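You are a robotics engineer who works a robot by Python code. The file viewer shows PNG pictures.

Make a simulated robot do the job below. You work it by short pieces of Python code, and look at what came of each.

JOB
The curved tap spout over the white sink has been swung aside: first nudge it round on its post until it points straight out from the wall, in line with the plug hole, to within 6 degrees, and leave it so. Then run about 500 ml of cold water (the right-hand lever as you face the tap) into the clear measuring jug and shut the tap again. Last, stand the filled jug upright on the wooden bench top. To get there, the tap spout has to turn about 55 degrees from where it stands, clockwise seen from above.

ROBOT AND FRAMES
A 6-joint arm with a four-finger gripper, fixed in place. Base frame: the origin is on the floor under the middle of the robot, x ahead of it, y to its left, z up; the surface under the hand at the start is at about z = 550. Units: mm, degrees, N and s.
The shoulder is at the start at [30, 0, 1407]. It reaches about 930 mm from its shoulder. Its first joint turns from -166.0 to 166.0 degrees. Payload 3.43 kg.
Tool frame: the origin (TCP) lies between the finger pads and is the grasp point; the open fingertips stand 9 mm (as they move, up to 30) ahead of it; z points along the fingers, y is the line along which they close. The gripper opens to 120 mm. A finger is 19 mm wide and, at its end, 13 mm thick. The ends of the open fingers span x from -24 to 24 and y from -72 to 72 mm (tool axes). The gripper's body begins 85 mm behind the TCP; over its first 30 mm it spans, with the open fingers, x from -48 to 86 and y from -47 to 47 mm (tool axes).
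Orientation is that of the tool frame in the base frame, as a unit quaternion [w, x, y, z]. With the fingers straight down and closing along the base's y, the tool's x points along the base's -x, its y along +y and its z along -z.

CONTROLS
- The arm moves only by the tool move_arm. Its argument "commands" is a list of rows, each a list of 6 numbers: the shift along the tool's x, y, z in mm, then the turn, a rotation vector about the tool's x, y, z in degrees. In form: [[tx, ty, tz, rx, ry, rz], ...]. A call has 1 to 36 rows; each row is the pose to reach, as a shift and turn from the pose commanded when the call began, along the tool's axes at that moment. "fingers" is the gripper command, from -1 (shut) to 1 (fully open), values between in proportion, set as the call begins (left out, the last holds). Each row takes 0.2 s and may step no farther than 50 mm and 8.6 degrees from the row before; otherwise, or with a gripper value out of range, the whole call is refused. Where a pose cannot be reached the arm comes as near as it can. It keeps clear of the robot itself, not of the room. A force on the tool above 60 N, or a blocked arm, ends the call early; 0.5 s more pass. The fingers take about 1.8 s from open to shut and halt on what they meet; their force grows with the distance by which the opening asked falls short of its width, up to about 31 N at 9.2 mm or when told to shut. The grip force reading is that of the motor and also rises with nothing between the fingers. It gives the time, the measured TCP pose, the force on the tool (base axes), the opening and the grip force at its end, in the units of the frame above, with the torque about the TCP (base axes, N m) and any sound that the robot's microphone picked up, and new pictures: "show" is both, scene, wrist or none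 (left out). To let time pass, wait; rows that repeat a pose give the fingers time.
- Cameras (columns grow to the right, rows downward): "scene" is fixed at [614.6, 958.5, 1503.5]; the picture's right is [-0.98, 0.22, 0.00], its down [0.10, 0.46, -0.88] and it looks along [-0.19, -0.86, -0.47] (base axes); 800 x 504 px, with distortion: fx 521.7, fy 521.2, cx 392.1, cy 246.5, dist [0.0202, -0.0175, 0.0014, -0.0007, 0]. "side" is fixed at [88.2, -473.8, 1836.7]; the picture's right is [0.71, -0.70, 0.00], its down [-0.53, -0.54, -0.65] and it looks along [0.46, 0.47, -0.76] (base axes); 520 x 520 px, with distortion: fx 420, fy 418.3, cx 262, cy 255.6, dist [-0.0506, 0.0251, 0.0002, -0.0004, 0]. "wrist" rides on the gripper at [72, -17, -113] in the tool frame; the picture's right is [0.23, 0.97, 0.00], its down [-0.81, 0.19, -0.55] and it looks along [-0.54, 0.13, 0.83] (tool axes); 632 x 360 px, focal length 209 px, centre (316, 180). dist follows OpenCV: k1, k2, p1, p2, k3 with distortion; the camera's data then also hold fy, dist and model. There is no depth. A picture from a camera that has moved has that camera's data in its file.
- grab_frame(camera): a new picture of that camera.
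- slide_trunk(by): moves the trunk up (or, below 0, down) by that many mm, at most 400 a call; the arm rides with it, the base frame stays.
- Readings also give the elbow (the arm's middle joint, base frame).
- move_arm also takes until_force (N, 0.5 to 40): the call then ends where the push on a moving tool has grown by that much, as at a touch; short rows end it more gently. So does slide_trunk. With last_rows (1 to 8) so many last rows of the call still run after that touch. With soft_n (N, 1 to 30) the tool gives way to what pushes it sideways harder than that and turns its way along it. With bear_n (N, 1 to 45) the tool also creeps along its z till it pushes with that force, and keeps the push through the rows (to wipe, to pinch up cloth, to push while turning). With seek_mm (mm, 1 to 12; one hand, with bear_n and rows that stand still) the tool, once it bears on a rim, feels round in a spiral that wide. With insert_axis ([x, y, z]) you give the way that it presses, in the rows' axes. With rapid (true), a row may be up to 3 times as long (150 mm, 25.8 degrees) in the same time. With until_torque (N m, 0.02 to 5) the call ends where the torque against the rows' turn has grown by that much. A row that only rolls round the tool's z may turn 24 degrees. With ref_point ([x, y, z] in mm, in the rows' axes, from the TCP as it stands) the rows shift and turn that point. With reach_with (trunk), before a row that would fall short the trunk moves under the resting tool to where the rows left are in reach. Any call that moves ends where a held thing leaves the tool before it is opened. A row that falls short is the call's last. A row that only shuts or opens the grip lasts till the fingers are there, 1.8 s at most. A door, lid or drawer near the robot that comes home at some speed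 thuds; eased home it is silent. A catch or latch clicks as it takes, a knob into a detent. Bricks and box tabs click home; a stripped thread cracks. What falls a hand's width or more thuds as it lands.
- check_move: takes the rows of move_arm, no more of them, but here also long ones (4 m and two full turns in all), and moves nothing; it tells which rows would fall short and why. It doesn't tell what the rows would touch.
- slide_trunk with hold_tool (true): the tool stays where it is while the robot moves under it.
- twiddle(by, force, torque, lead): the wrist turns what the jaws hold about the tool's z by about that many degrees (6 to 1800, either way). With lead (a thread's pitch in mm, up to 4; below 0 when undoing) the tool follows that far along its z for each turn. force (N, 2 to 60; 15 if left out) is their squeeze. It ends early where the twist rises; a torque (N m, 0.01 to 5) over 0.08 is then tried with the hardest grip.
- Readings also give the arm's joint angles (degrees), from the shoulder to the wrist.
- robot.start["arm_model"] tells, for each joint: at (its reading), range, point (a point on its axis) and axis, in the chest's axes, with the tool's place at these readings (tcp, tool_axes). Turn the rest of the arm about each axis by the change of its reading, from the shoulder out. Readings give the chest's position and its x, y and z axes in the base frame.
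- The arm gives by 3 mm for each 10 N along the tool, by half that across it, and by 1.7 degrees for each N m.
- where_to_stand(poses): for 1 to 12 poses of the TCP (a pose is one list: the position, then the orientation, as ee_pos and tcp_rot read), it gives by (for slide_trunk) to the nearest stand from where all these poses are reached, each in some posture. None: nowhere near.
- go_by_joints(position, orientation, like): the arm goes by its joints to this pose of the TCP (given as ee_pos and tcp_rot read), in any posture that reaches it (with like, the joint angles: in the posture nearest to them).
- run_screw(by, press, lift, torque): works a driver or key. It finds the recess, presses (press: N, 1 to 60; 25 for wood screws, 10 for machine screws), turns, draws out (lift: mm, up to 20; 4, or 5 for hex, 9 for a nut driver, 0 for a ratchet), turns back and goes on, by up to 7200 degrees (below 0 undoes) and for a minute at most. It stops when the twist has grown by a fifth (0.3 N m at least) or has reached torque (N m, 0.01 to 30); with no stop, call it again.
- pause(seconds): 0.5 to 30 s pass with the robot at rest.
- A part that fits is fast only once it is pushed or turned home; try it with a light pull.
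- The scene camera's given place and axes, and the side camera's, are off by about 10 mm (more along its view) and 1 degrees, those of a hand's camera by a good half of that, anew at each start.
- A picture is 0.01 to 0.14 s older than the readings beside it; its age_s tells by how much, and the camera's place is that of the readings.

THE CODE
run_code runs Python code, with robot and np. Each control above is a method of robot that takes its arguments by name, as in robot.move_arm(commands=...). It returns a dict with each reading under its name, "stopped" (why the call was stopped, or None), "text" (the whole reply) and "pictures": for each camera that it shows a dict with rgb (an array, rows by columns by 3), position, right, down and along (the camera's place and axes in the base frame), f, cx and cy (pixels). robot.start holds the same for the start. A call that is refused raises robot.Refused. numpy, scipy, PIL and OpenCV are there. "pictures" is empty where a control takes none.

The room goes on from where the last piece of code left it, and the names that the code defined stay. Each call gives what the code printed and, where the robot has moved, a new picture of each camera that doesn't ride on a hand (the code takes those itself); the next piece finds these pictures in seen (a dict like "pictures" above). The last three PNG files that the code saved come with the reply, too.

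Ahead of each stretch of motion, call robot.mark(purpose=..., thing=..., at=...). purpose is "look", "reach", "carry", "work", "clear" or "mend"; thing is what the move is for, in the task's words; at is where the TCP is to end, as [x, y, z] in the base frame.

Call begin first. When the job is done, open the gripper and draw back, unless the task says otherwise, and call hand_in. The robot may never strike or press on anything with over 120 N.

Request:
begin()

```text
The code runs in /workdir/runs/start0.
t: 0.0
ee_pos: [481.7, 40.3, 1266.6]
tcp_rot: [0.0, -0.001, 1.0, -0.001]
force: [-0.6, 0.2, 0.7]
torque: [0.02, 0.01, 0.01]
finger_gap: 119.4
gripper_force: 0.0
joint angles: [-5.2, 26.0, 0.0, 106.7, 0.0, 47.3, 5.1]
elbow: [216.5, 16.3, 1708.3]
trunk travel left (down, up): [-319.0, 121.0]
chest position: [1.0, -0.7, 1406.7]
chest axes: [[1.0, 0.0004, 0.0], [-0.0004, 1.0, 0.0], [0.0, 0.0, 1.0]]
at 0 s; pictures: scene, side
```

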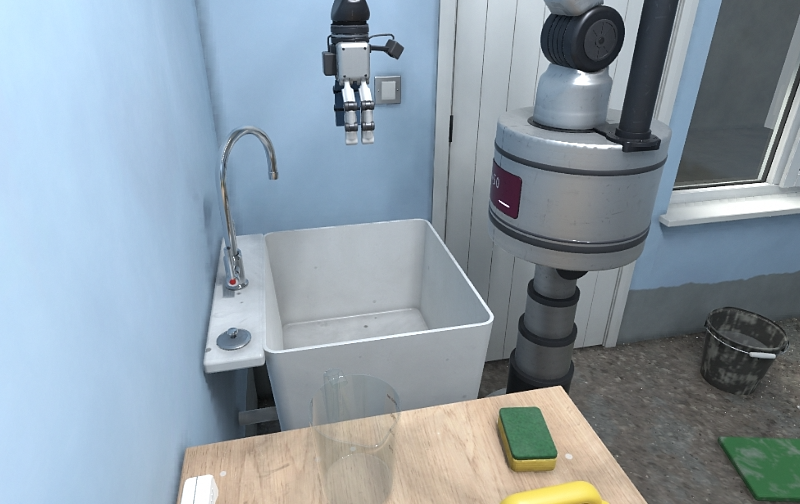

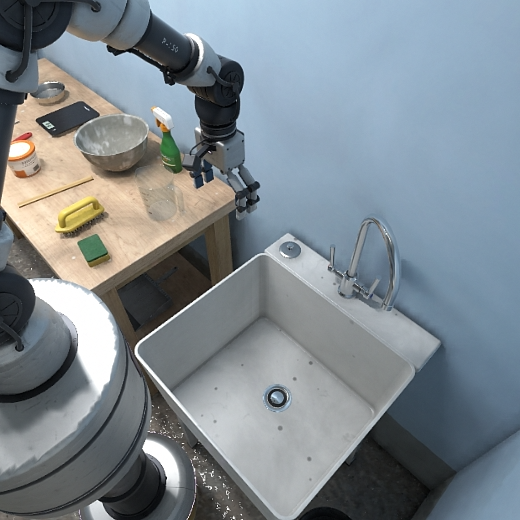

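```python
import cv2, json
from PIL import Image
print(robot.start.keys())
print(robot.start['arm_model'])
print(robot.start['text'])
P={}
for c in ['scene','side','wrist']:
    r=robot.grab_frame(camera=c)
    P[c]=r['pictures'][c]
    print({k:v for k,v in P[c].items() if k!='rgb'})
    Image.fromarray(P[c]['rgb']).save(c+'0.png')
def crop(p,box,s,name):
    im=Image.fromarray(p['rgb'] if isinstance(p,dict) else p).crop(box)
    im=im.resize((im.width*s,im.height*s),Image.BICUBIC); im.save(name)
crop(P['scene'],(190,110,330,380),4,'a.png')
crop(P['side'],(260,190,450,350),6,'b.png')
crop(P['wrist'],(0,0,632,360),2,'c.png')
```

```text
dict_keys(['stopped', 'text', 't', 'ee_pos', 'tcp_rot', 'force', 'torque', 'finger_gap', 'gripper_force', 'joint angles', 'elbow', 'trunk travel left (down, up)', 'chest position', 'chest axes', 'pictures', 'arm_model'])
{'at': [-5.15, 26.0, 0.0, 106.72, 0.0, 47.28, 5.13], 'range': [[-164.0, 164.0], [-84.0, 118.0], [0.0, 0.0], [2.0, 147.0], [-164.0, 164.0], [-115.0, 115.0], [-172.0, 172.0]], 'point': [[30.0, 0.0, -163.8], [30.0, 0.0, 0.0], [76.3, 4.2, 95.3], [217.5, 16.9, 301.6], [318.9, 26.1, 257.9], [481.3, 40.7, 107.4], [481.3, 40.7, 37.4]], 'axis': [[0.0, 0.0, -1.0], [-0.0898, 0.996, 0.0], [0.0, 0.0, 0.0], [-0.0898, 0.996, 0.0], [0.7317, 0.066, -0.6784], [-0.0898, 0.996, 0.0], [0.0, 0.0, -1.0]], 'slides': [False, False, False, False, False, False, False], 'tcp': [481.3, 40.7, -140.6], 'tool_axes': [[-1.0, -0.0004, 0.0], [-0.0004, 1.0, 0.0], [0.0, 0.0, -1.0]]}
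t: 0.0
ee_pos: [481.7, 40.3, 1266.6]
tcp_rot: [0.0, -0.001, 1.0, -0.001]
force: [-0.6, 0.2, 0.7]
torque: [0.02, 0.01, 0.01]
finger_gap: 119.4
gripper_force: 0.0
joint angles: [-5.2, 26.0, 0.0, 106.7, 0.0, 47.3, 5.1]
elbow: [216.5, 16.3, 1708.3]
trunk travel left (down, up): [-319.0, 121.0]
chest position: [1.0, -0.7, 1406.7]
chest axes: [[1.0, 0.0004, 0.0], [-0.0004, 1.0, 0.0], [0.0, 0.0, 1.0]]
{'position': array([ 614.6,  958.5, 1503.5]), 'right': array([-0.9757,  0.219 ,  0.    ]), 'down': array([ 0.1024,  0.4563, -0.8839]), 'along': array([-0.1936, -0.8625, -0.4676]), 'f': 521.7, 'cx': 392.1, 'cy': 246.5, 'fy': 521.2, 'dist': array([ 0.0202, -0.0175,  0.0014, -0.0007,  0.    ]), 'model': 'radial', 'age_s': 0.085}
{'position': array([  88.2, -473.8, 1836.7]), 'right': array([ 0.7147, -0.6994,  0.    ]), 'down': array([-0.53  , -0.5415, -0.6526]), 'along': array([ 0.4565,  0.4664, -0.7577]), 'f': 420.0, 'cx': 262.0, 'cy': 255.6, 'fy': 418.3, 'dist': array([-0.0506,  0.0251,  0.0002, -0.0004,  0.    ]), 'model': 'radial', 'age_s': 0.087}
{'position': array([ 408.8,   24.7, 1379.5]), 'right': array([-2.309e-01,  9.730e-01, -3.000e-04]), 'down': array([0.811 , 0.1926, 0.5524]), 'along': array([ 0.5376,  0.1273, -0.8336]), 'f': 209.0, 'cx': 316.0, 'cy': 180.0, 'age_s': 0.083}
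at 0 s; pictures: a.png, b.png, c.png
```

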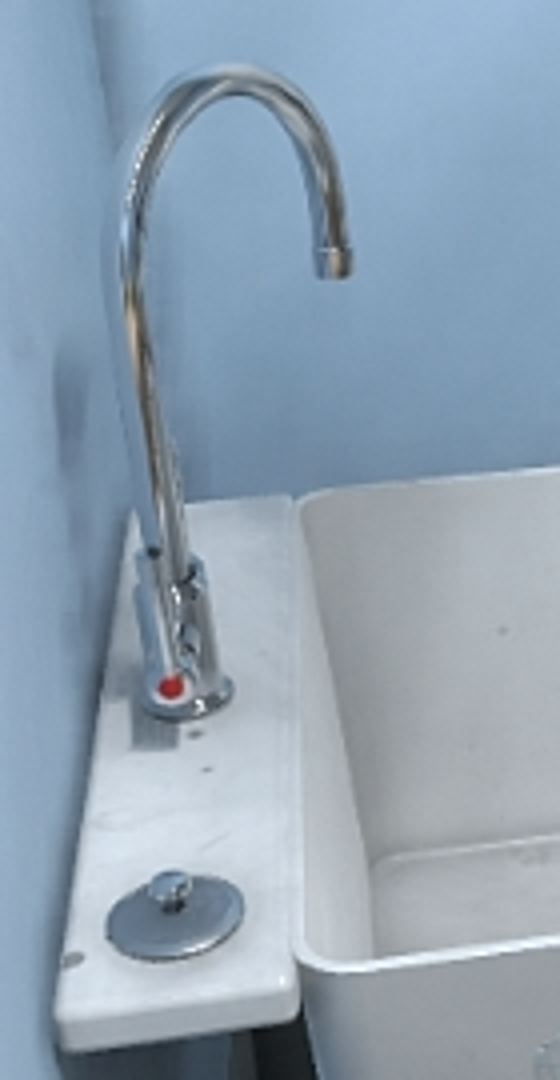

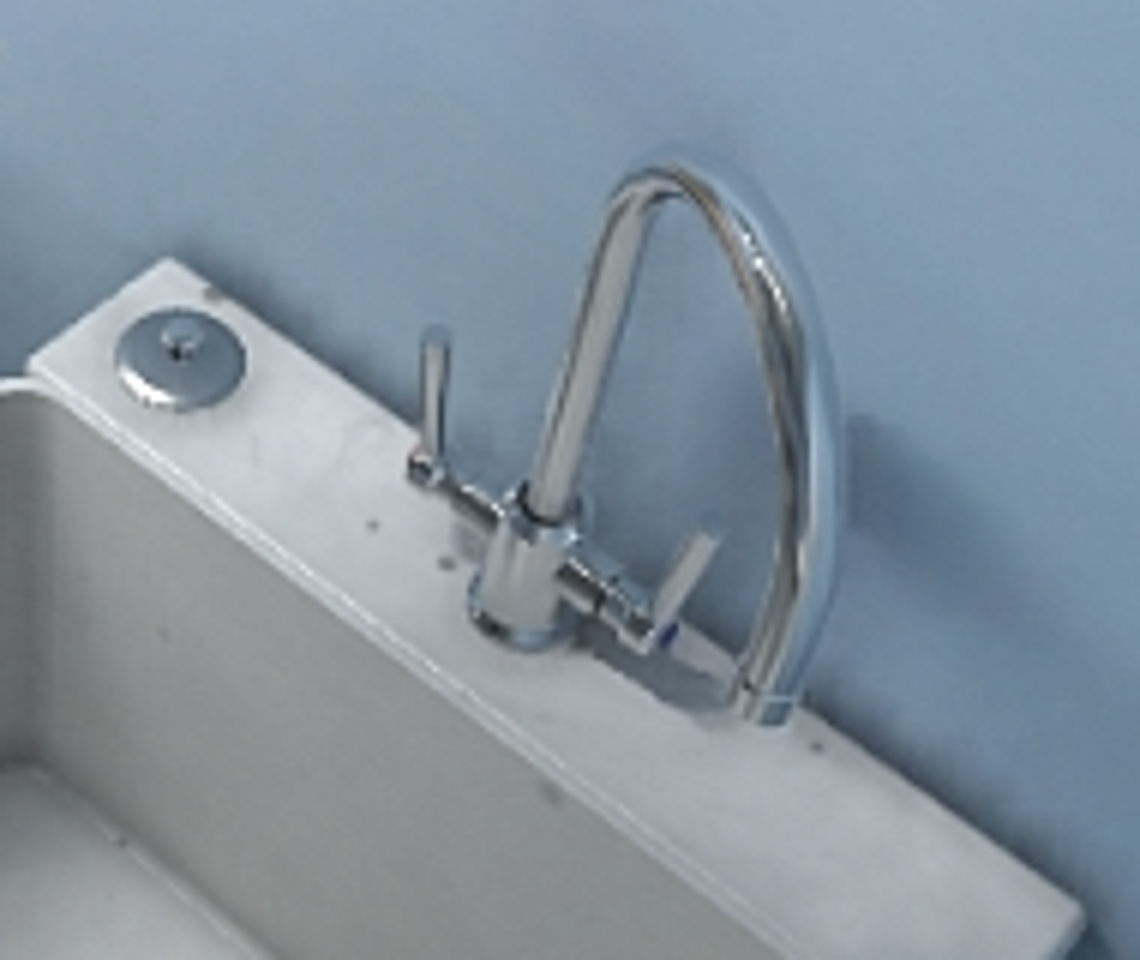

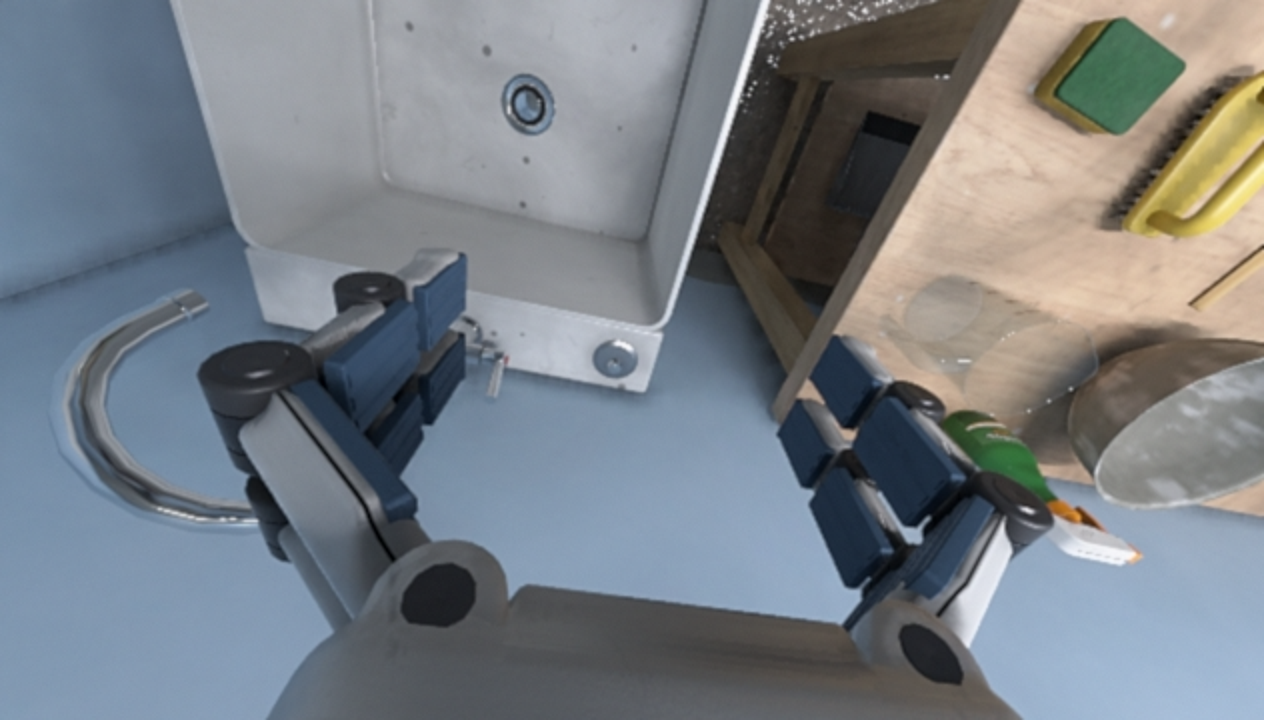

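```python
def avg(c,n=8):
    ps=[robot.grab_frame(camera=c)['pictures'][c] for i in range(n)]
    p=dict(ps[0]); a=np.mean([q['rgb'].astype(float) for q in ps],0)
    p['f32']=a; p['rgb']=a.round().astype(np.uint8)
    p['sd']=np.std([q['rgb'].astype(float) for q in ps],0).mean()
    return p
P0={c:avg(c) for c in ['scene','side','wrist']}
print([P0[c]['sd'] for c in P0])
def crop(p,box,s,name,grid=0,con=False):
    a=p['rgb'] if isinstance(p,dict) else p
    a=a[box[1]:box[3],box[0]:box[2]].astype(np.float32)
    if con:
        lo,hi=np.percentile(a,1),np.percentile(a,99.5); a=np.clip((a-lo)/(hi-lo)*255,0,255)
    a=cv2.resize(a,None,fx=s,fy=s,interpolation=cv2.INTER_CUBIC)
    a=np.clip(a,0,255).astype(np.uint8).copy()
    if grid:
        for x in range(-(-box[0]//grid)*grid,box[2],grid):
            X=int((x-box[0]+.5)*s); cv2.line(a,(X,0),(X,8),(255,255,0),1); cv2.putText(a,str(x),(X-12,20),0,0.4,(255,255,0),1)
            for y in range(-(-box[1]//grid)*grid,box[3],grid):
                Y=int((y-box[1]+.5)*s); cv2.circle(a,(X,Y),1,(255,0,0),-1)
        for y in range(-(-box[1]//grid)*grid,box[3],grid):
            Y=int((y-box[1]+.5)*s); cv2.line(a,(0,Y),(8,Y),(255,255,0),1); cv2.putText(a,str(y),(10,Y+4),0,0.4,(255,255,0),1)
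    Image.fromarray(a).save(name)
crop(P0['scene'],(290,355,420,504),7,'a.png',10,True)
crop(P0['side'],(120,150,210,235),12,'b.png',10,True)
crop(P0['wrist'],(425,125,565,220),9,'c.png',10,True)
```

```text
[np.float64(0.7235369957748292), np.float64(0.6943067147561234), np.float64(5.168503374909181)]
at 0 s; pictures: a.png, b.png, c.png
```

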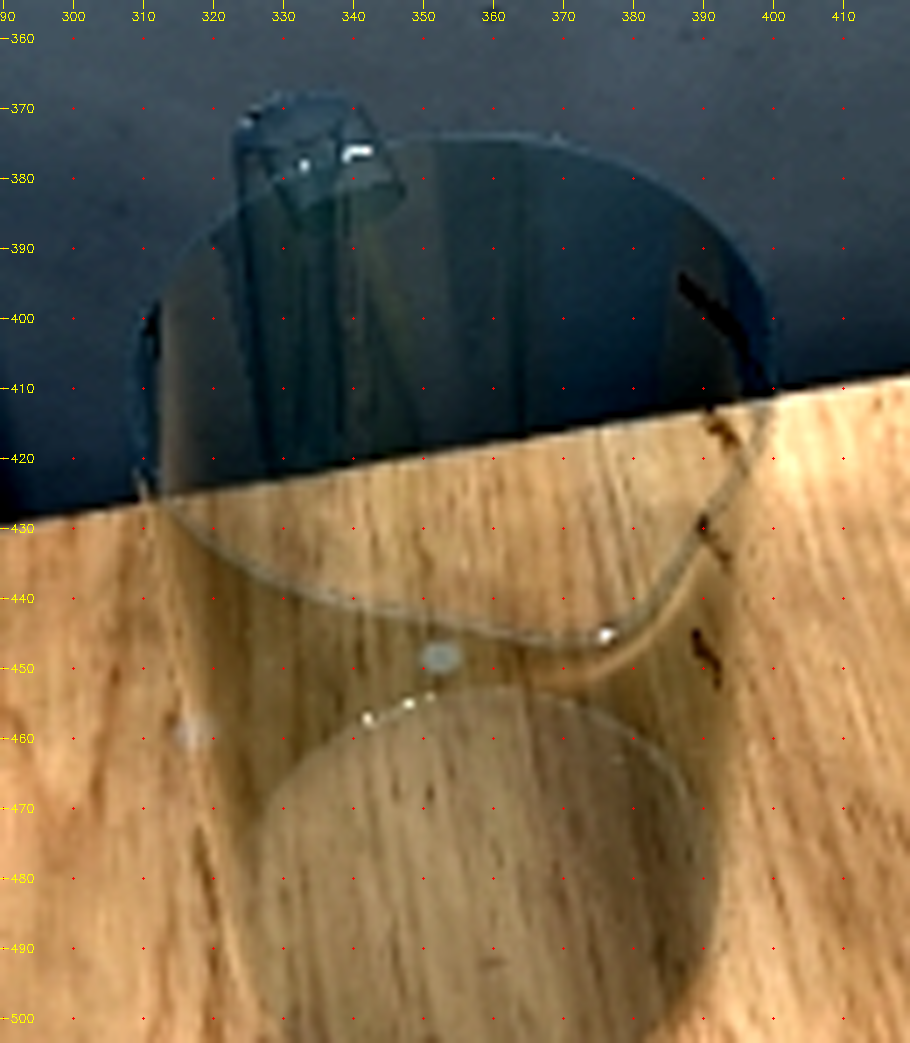

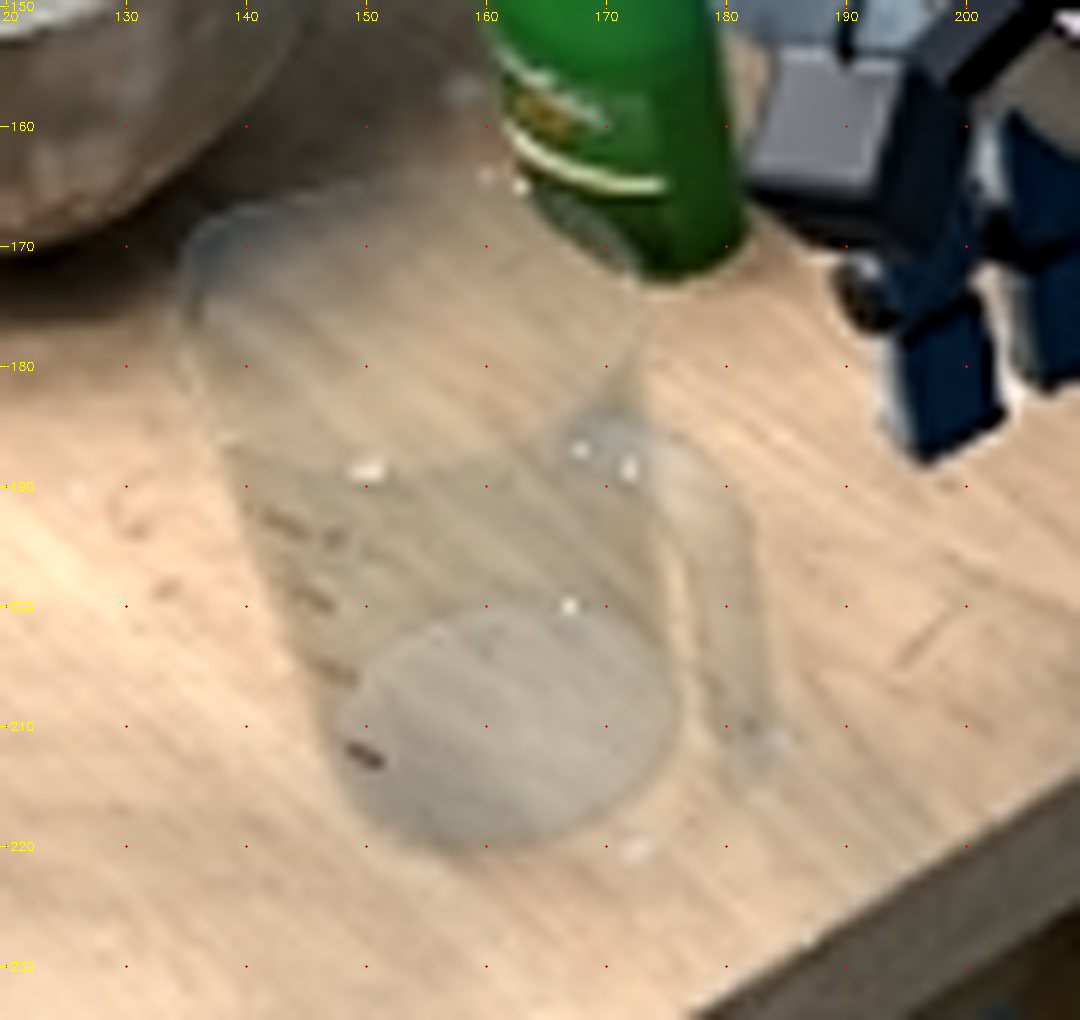

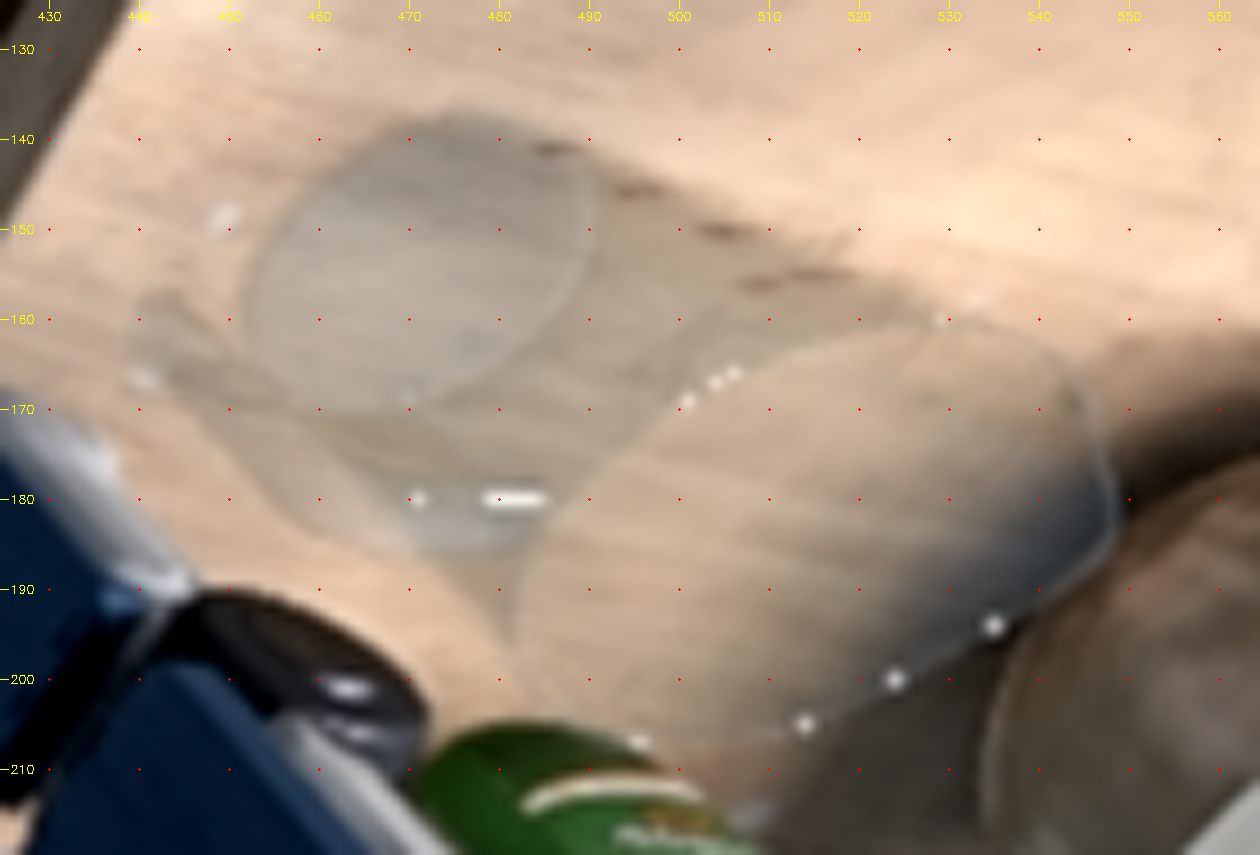

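```python
crop(P0['scene'],(195,220,285,380),8,'a.png',10)
crop(P0['side'],(260,205,410,325),9,'b.png',10)
crop(P0['wrist'],(210,25,350,210),7,'c.png',10)
```

```text
at 0 s; pictures: a.png, b.png, c.png
```

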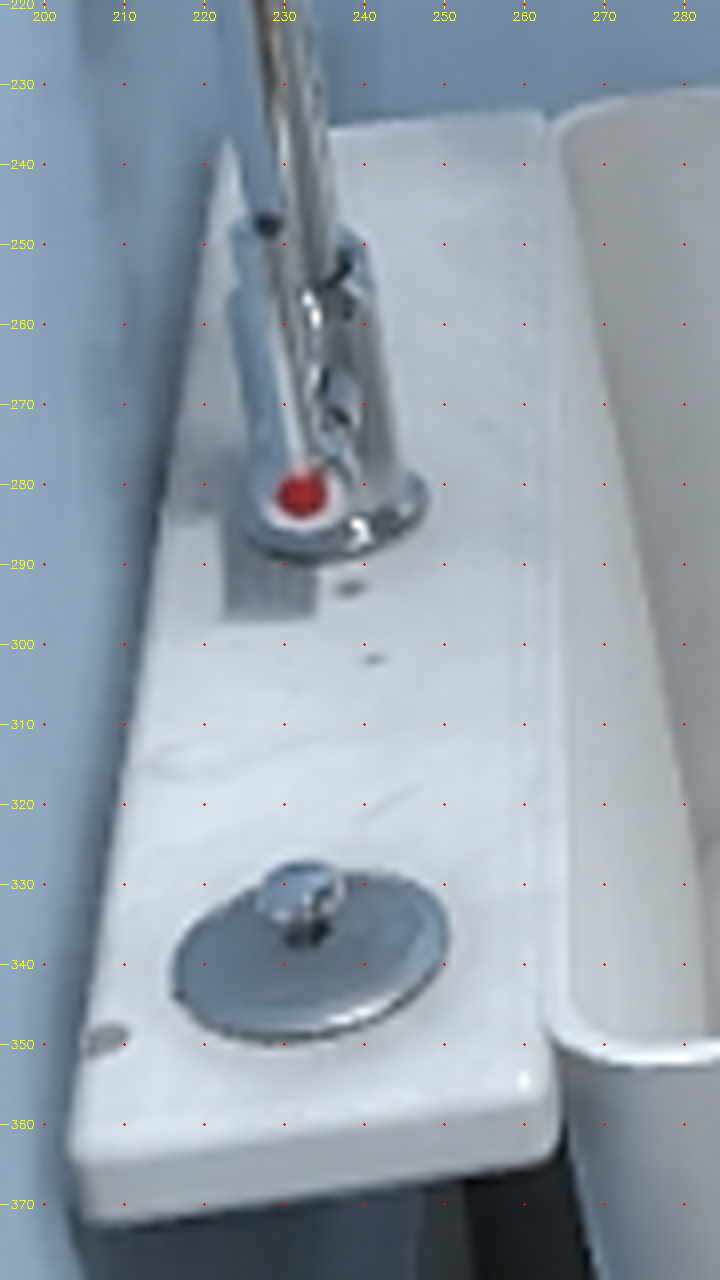

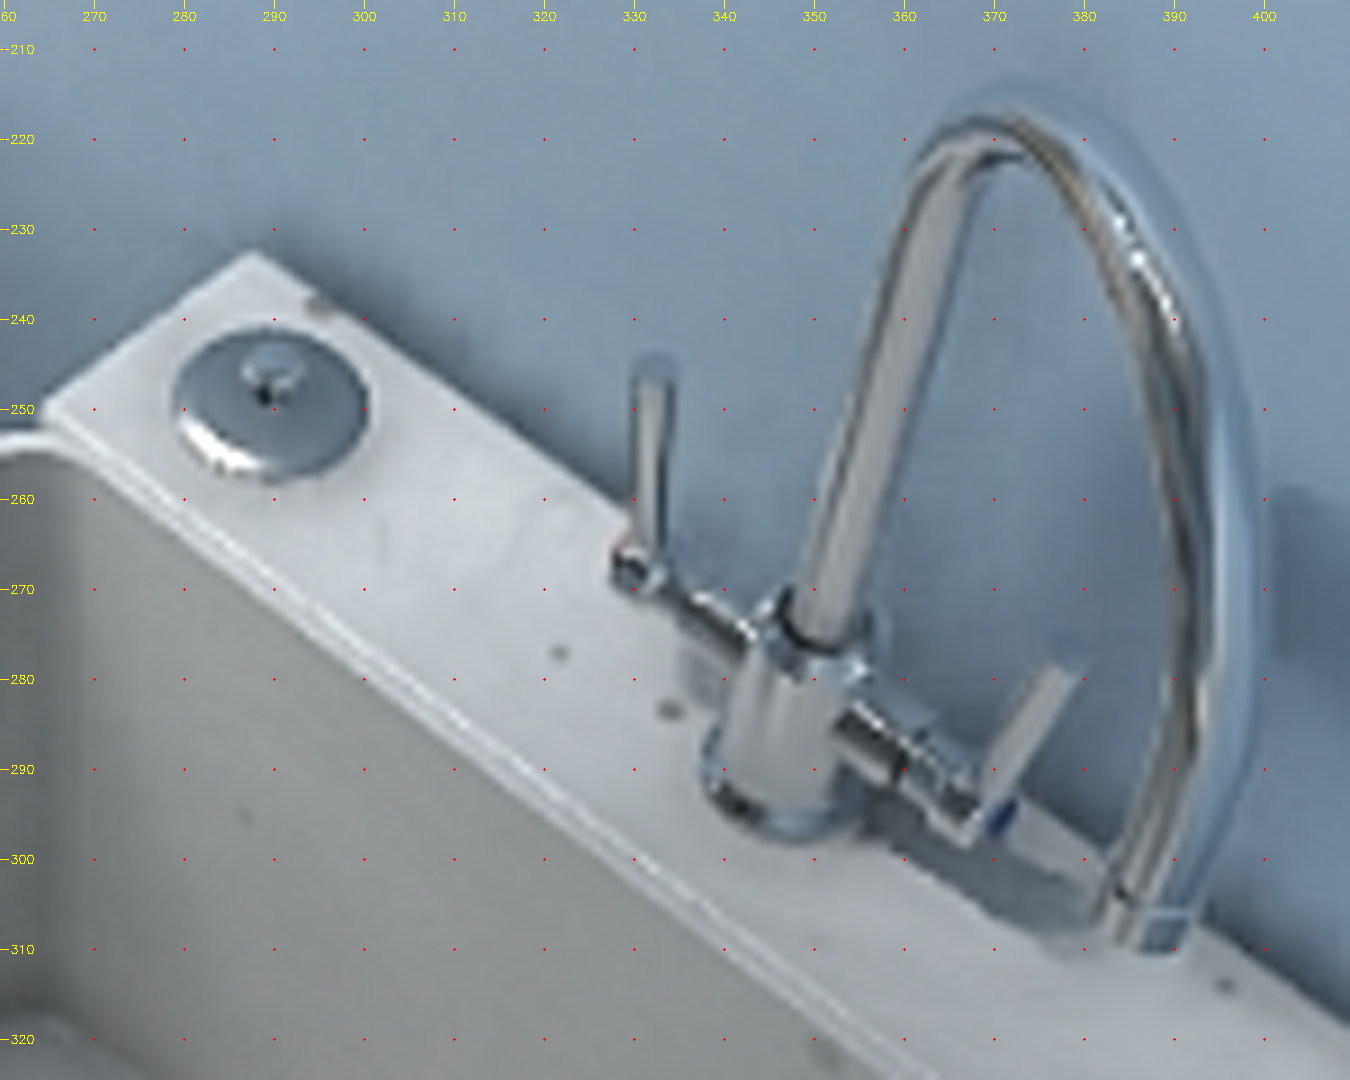

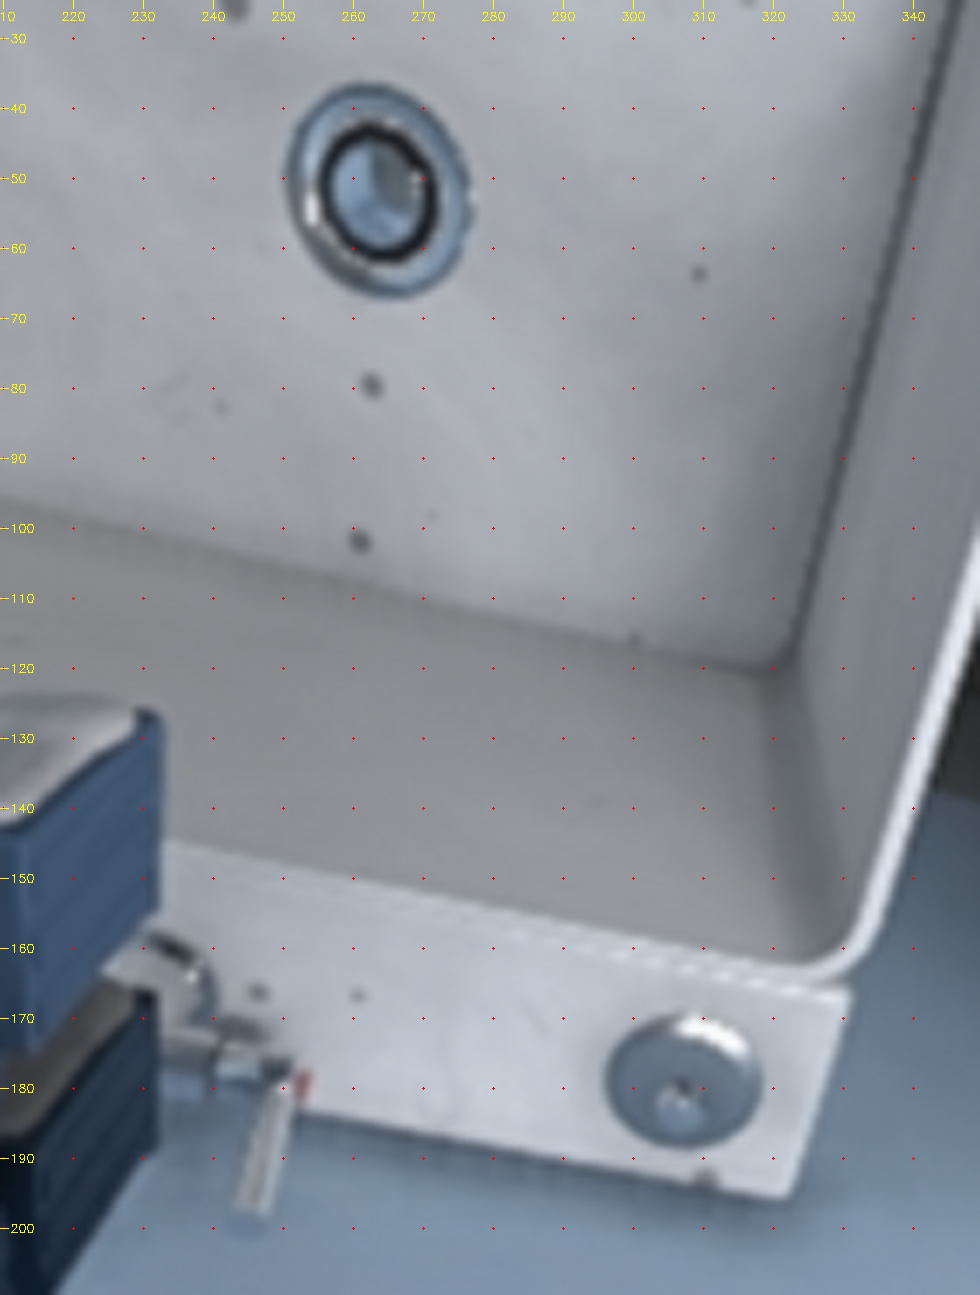

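```python
crop(P0['scene'],(460,290,600,490),6,'a.png',10)
crop(P0['side'],(60,215,170,370),8,'b.png',10)
crop(P0['wrist'],(490,0,632,130),8,'c.png',10)
```

```text
at 0 s; pictures: a.png, b.png, c.png
```

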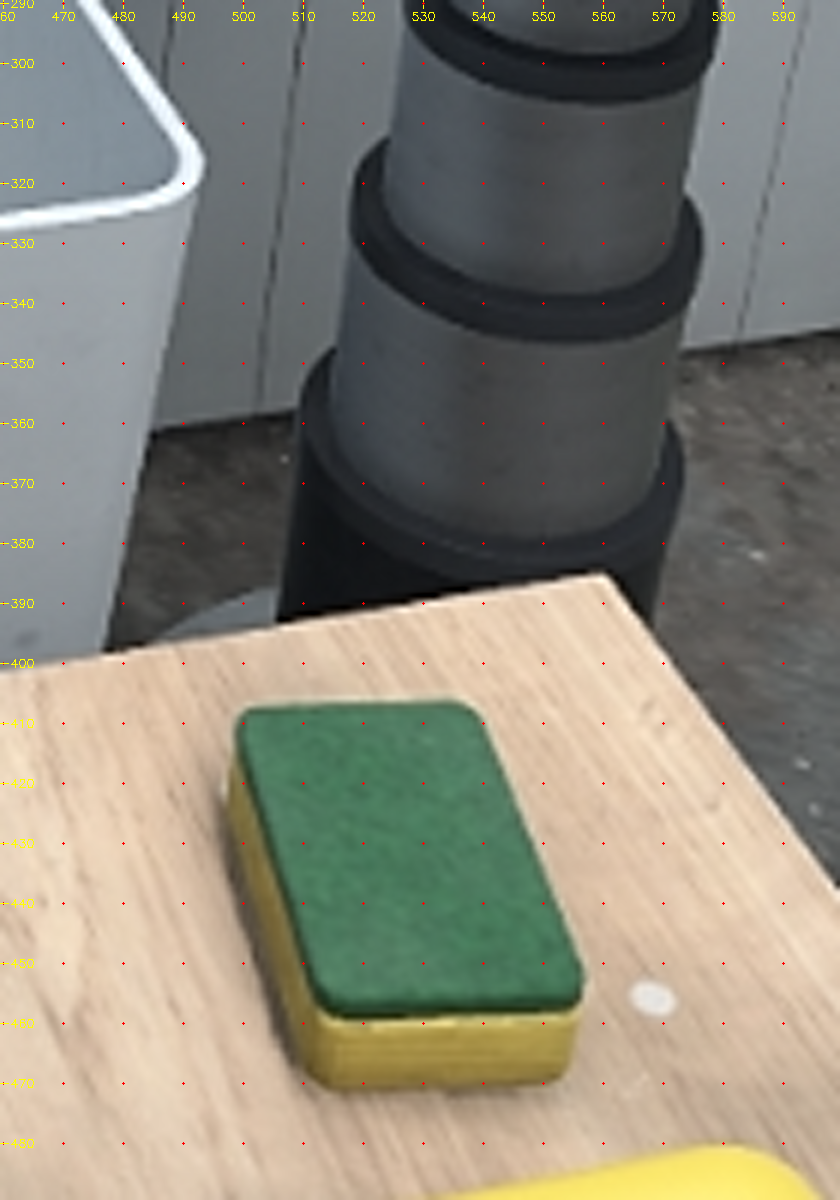

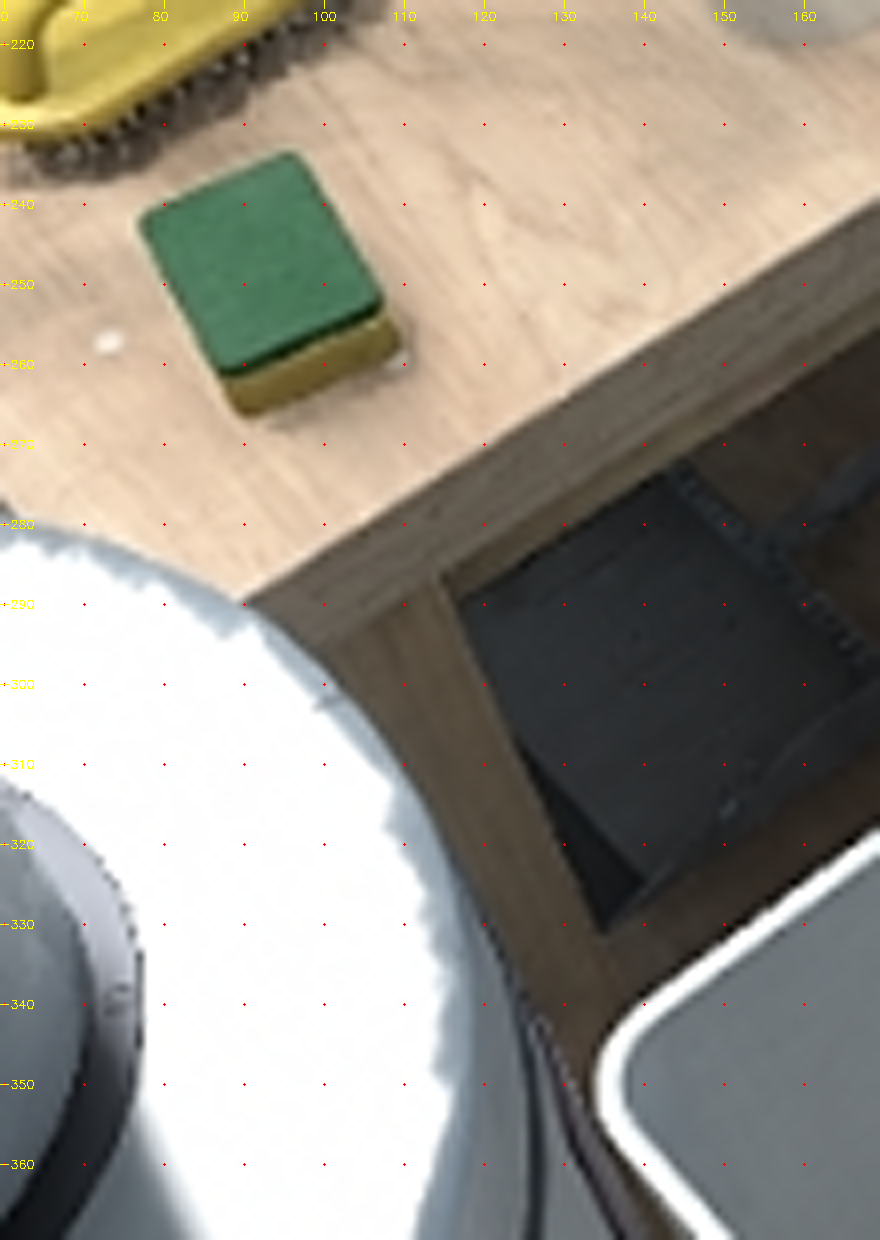

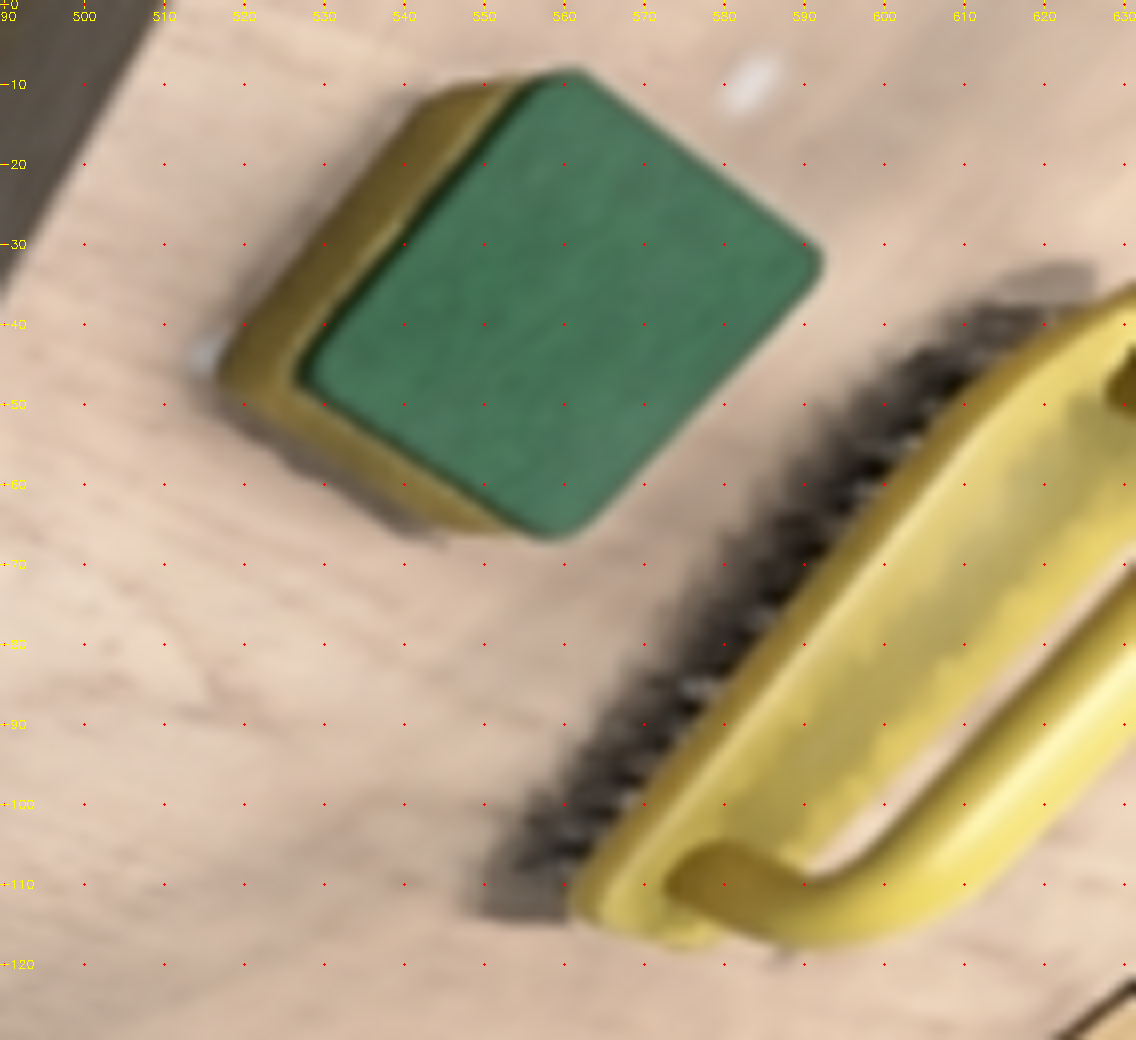

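```python
crop(P0['scene'],(205,20,415,200),6,'a.png',10)
crop(P0['side'],(170,100,280,230),9,'b.png',10)
crop(P0['wrist'],(10,100,160,280),7,'c.png',10)
```

```text
at 0 s; pictures: a.png, b.png, c.png
```

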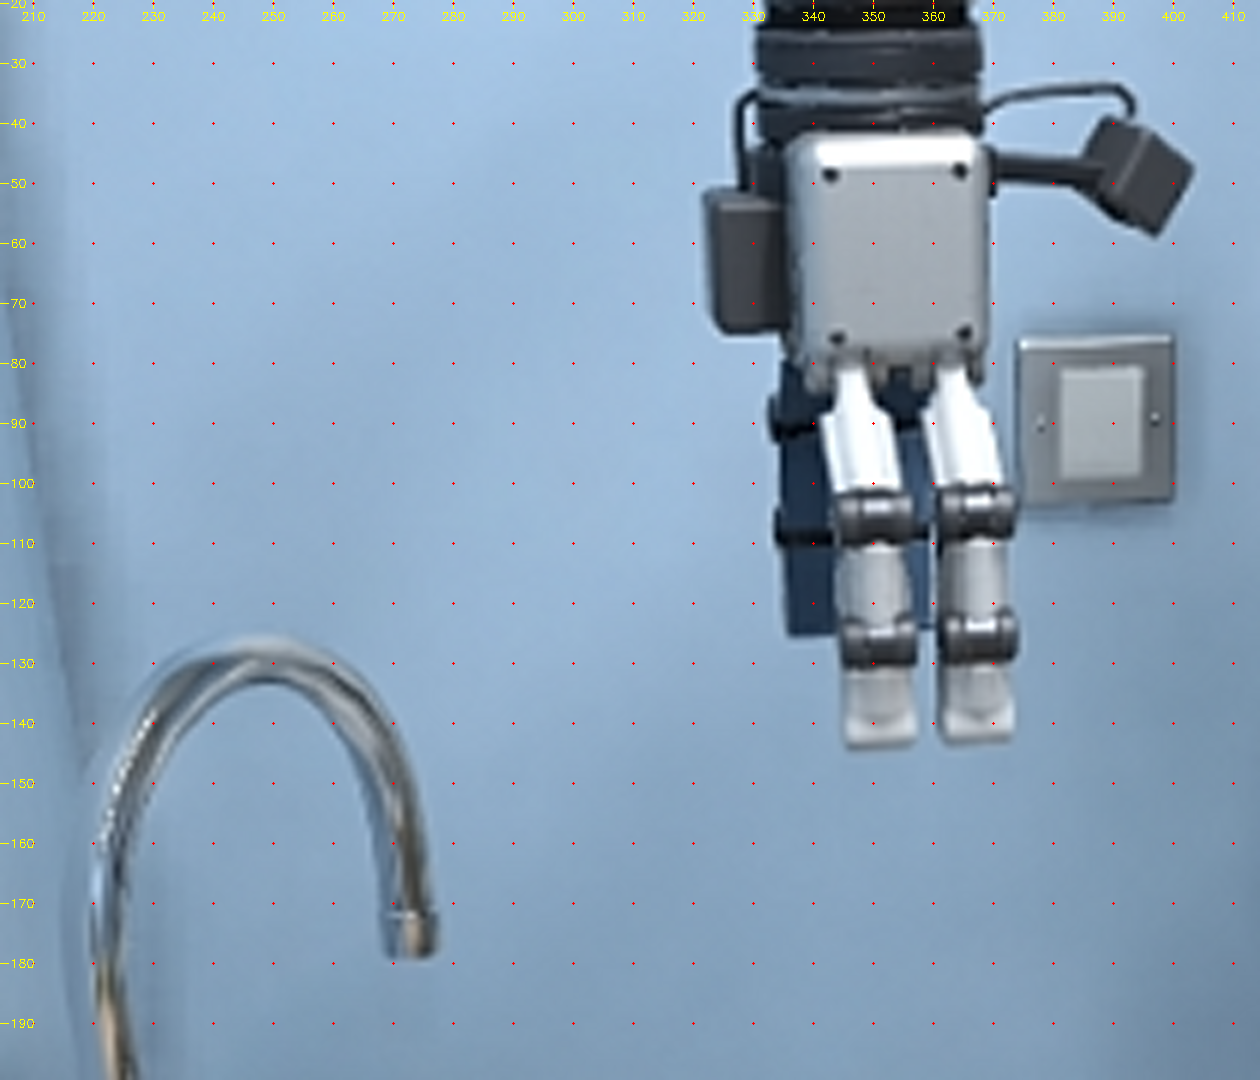

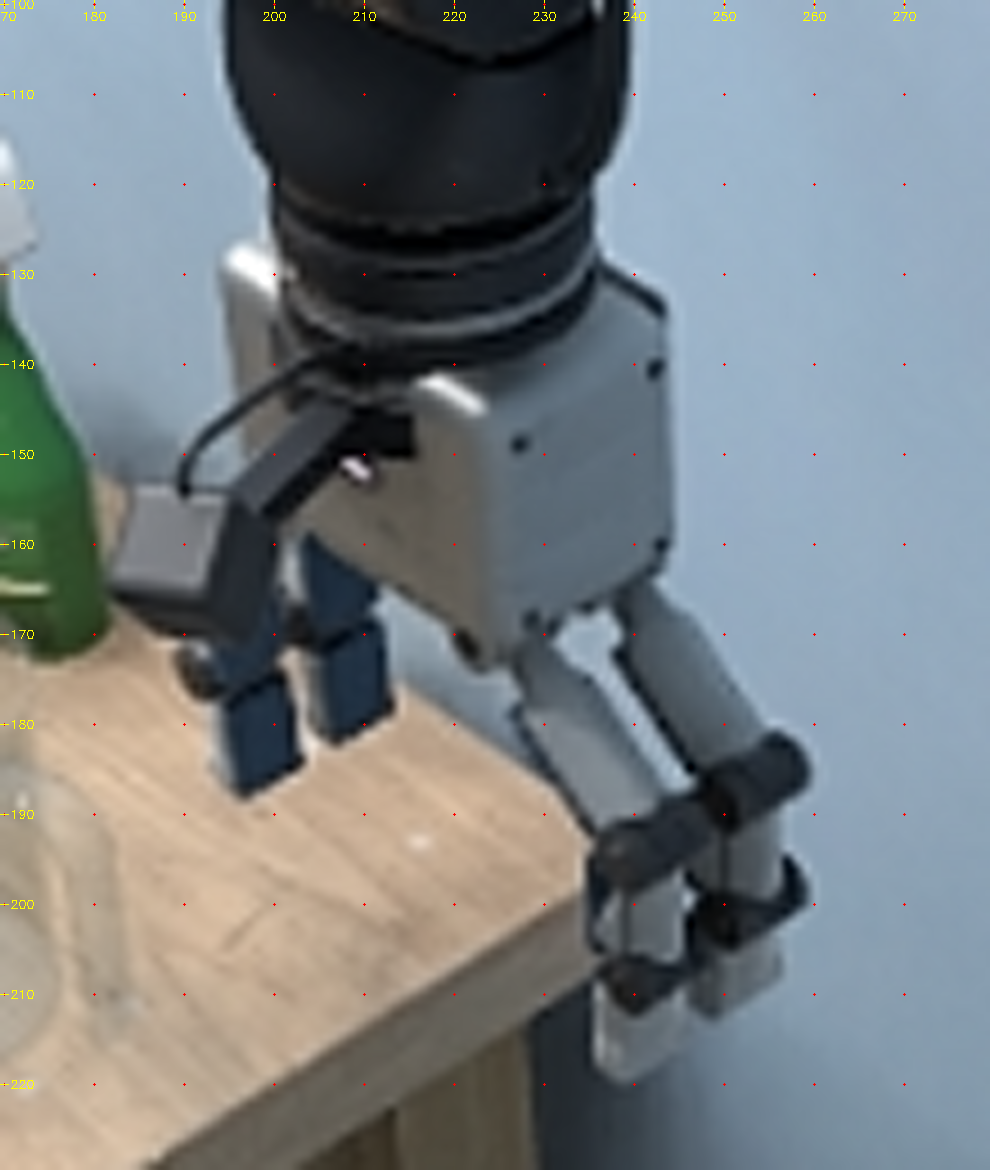

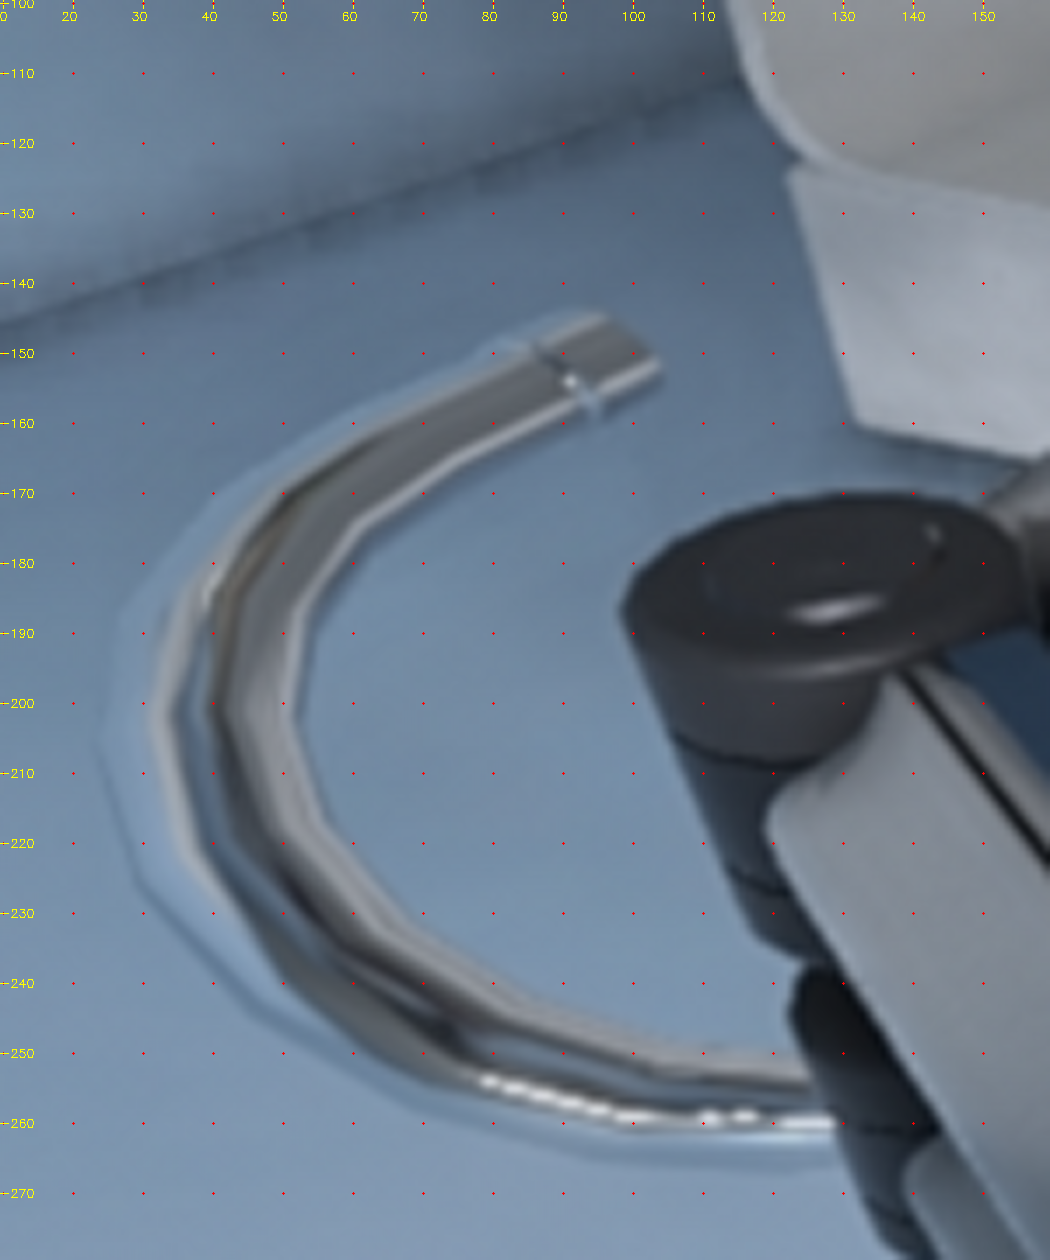

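```python
crop(P0['scene'],(260,205,450,360),6,'a.png',10)
crop(P0['side'],(200,310,450,520),5,'b.png',10)
crop(P0['wrist'],(170,0,470,260),4,'c.png',10)
```

```text
at 0 s; pictures: a.png, b.png, c.png
```

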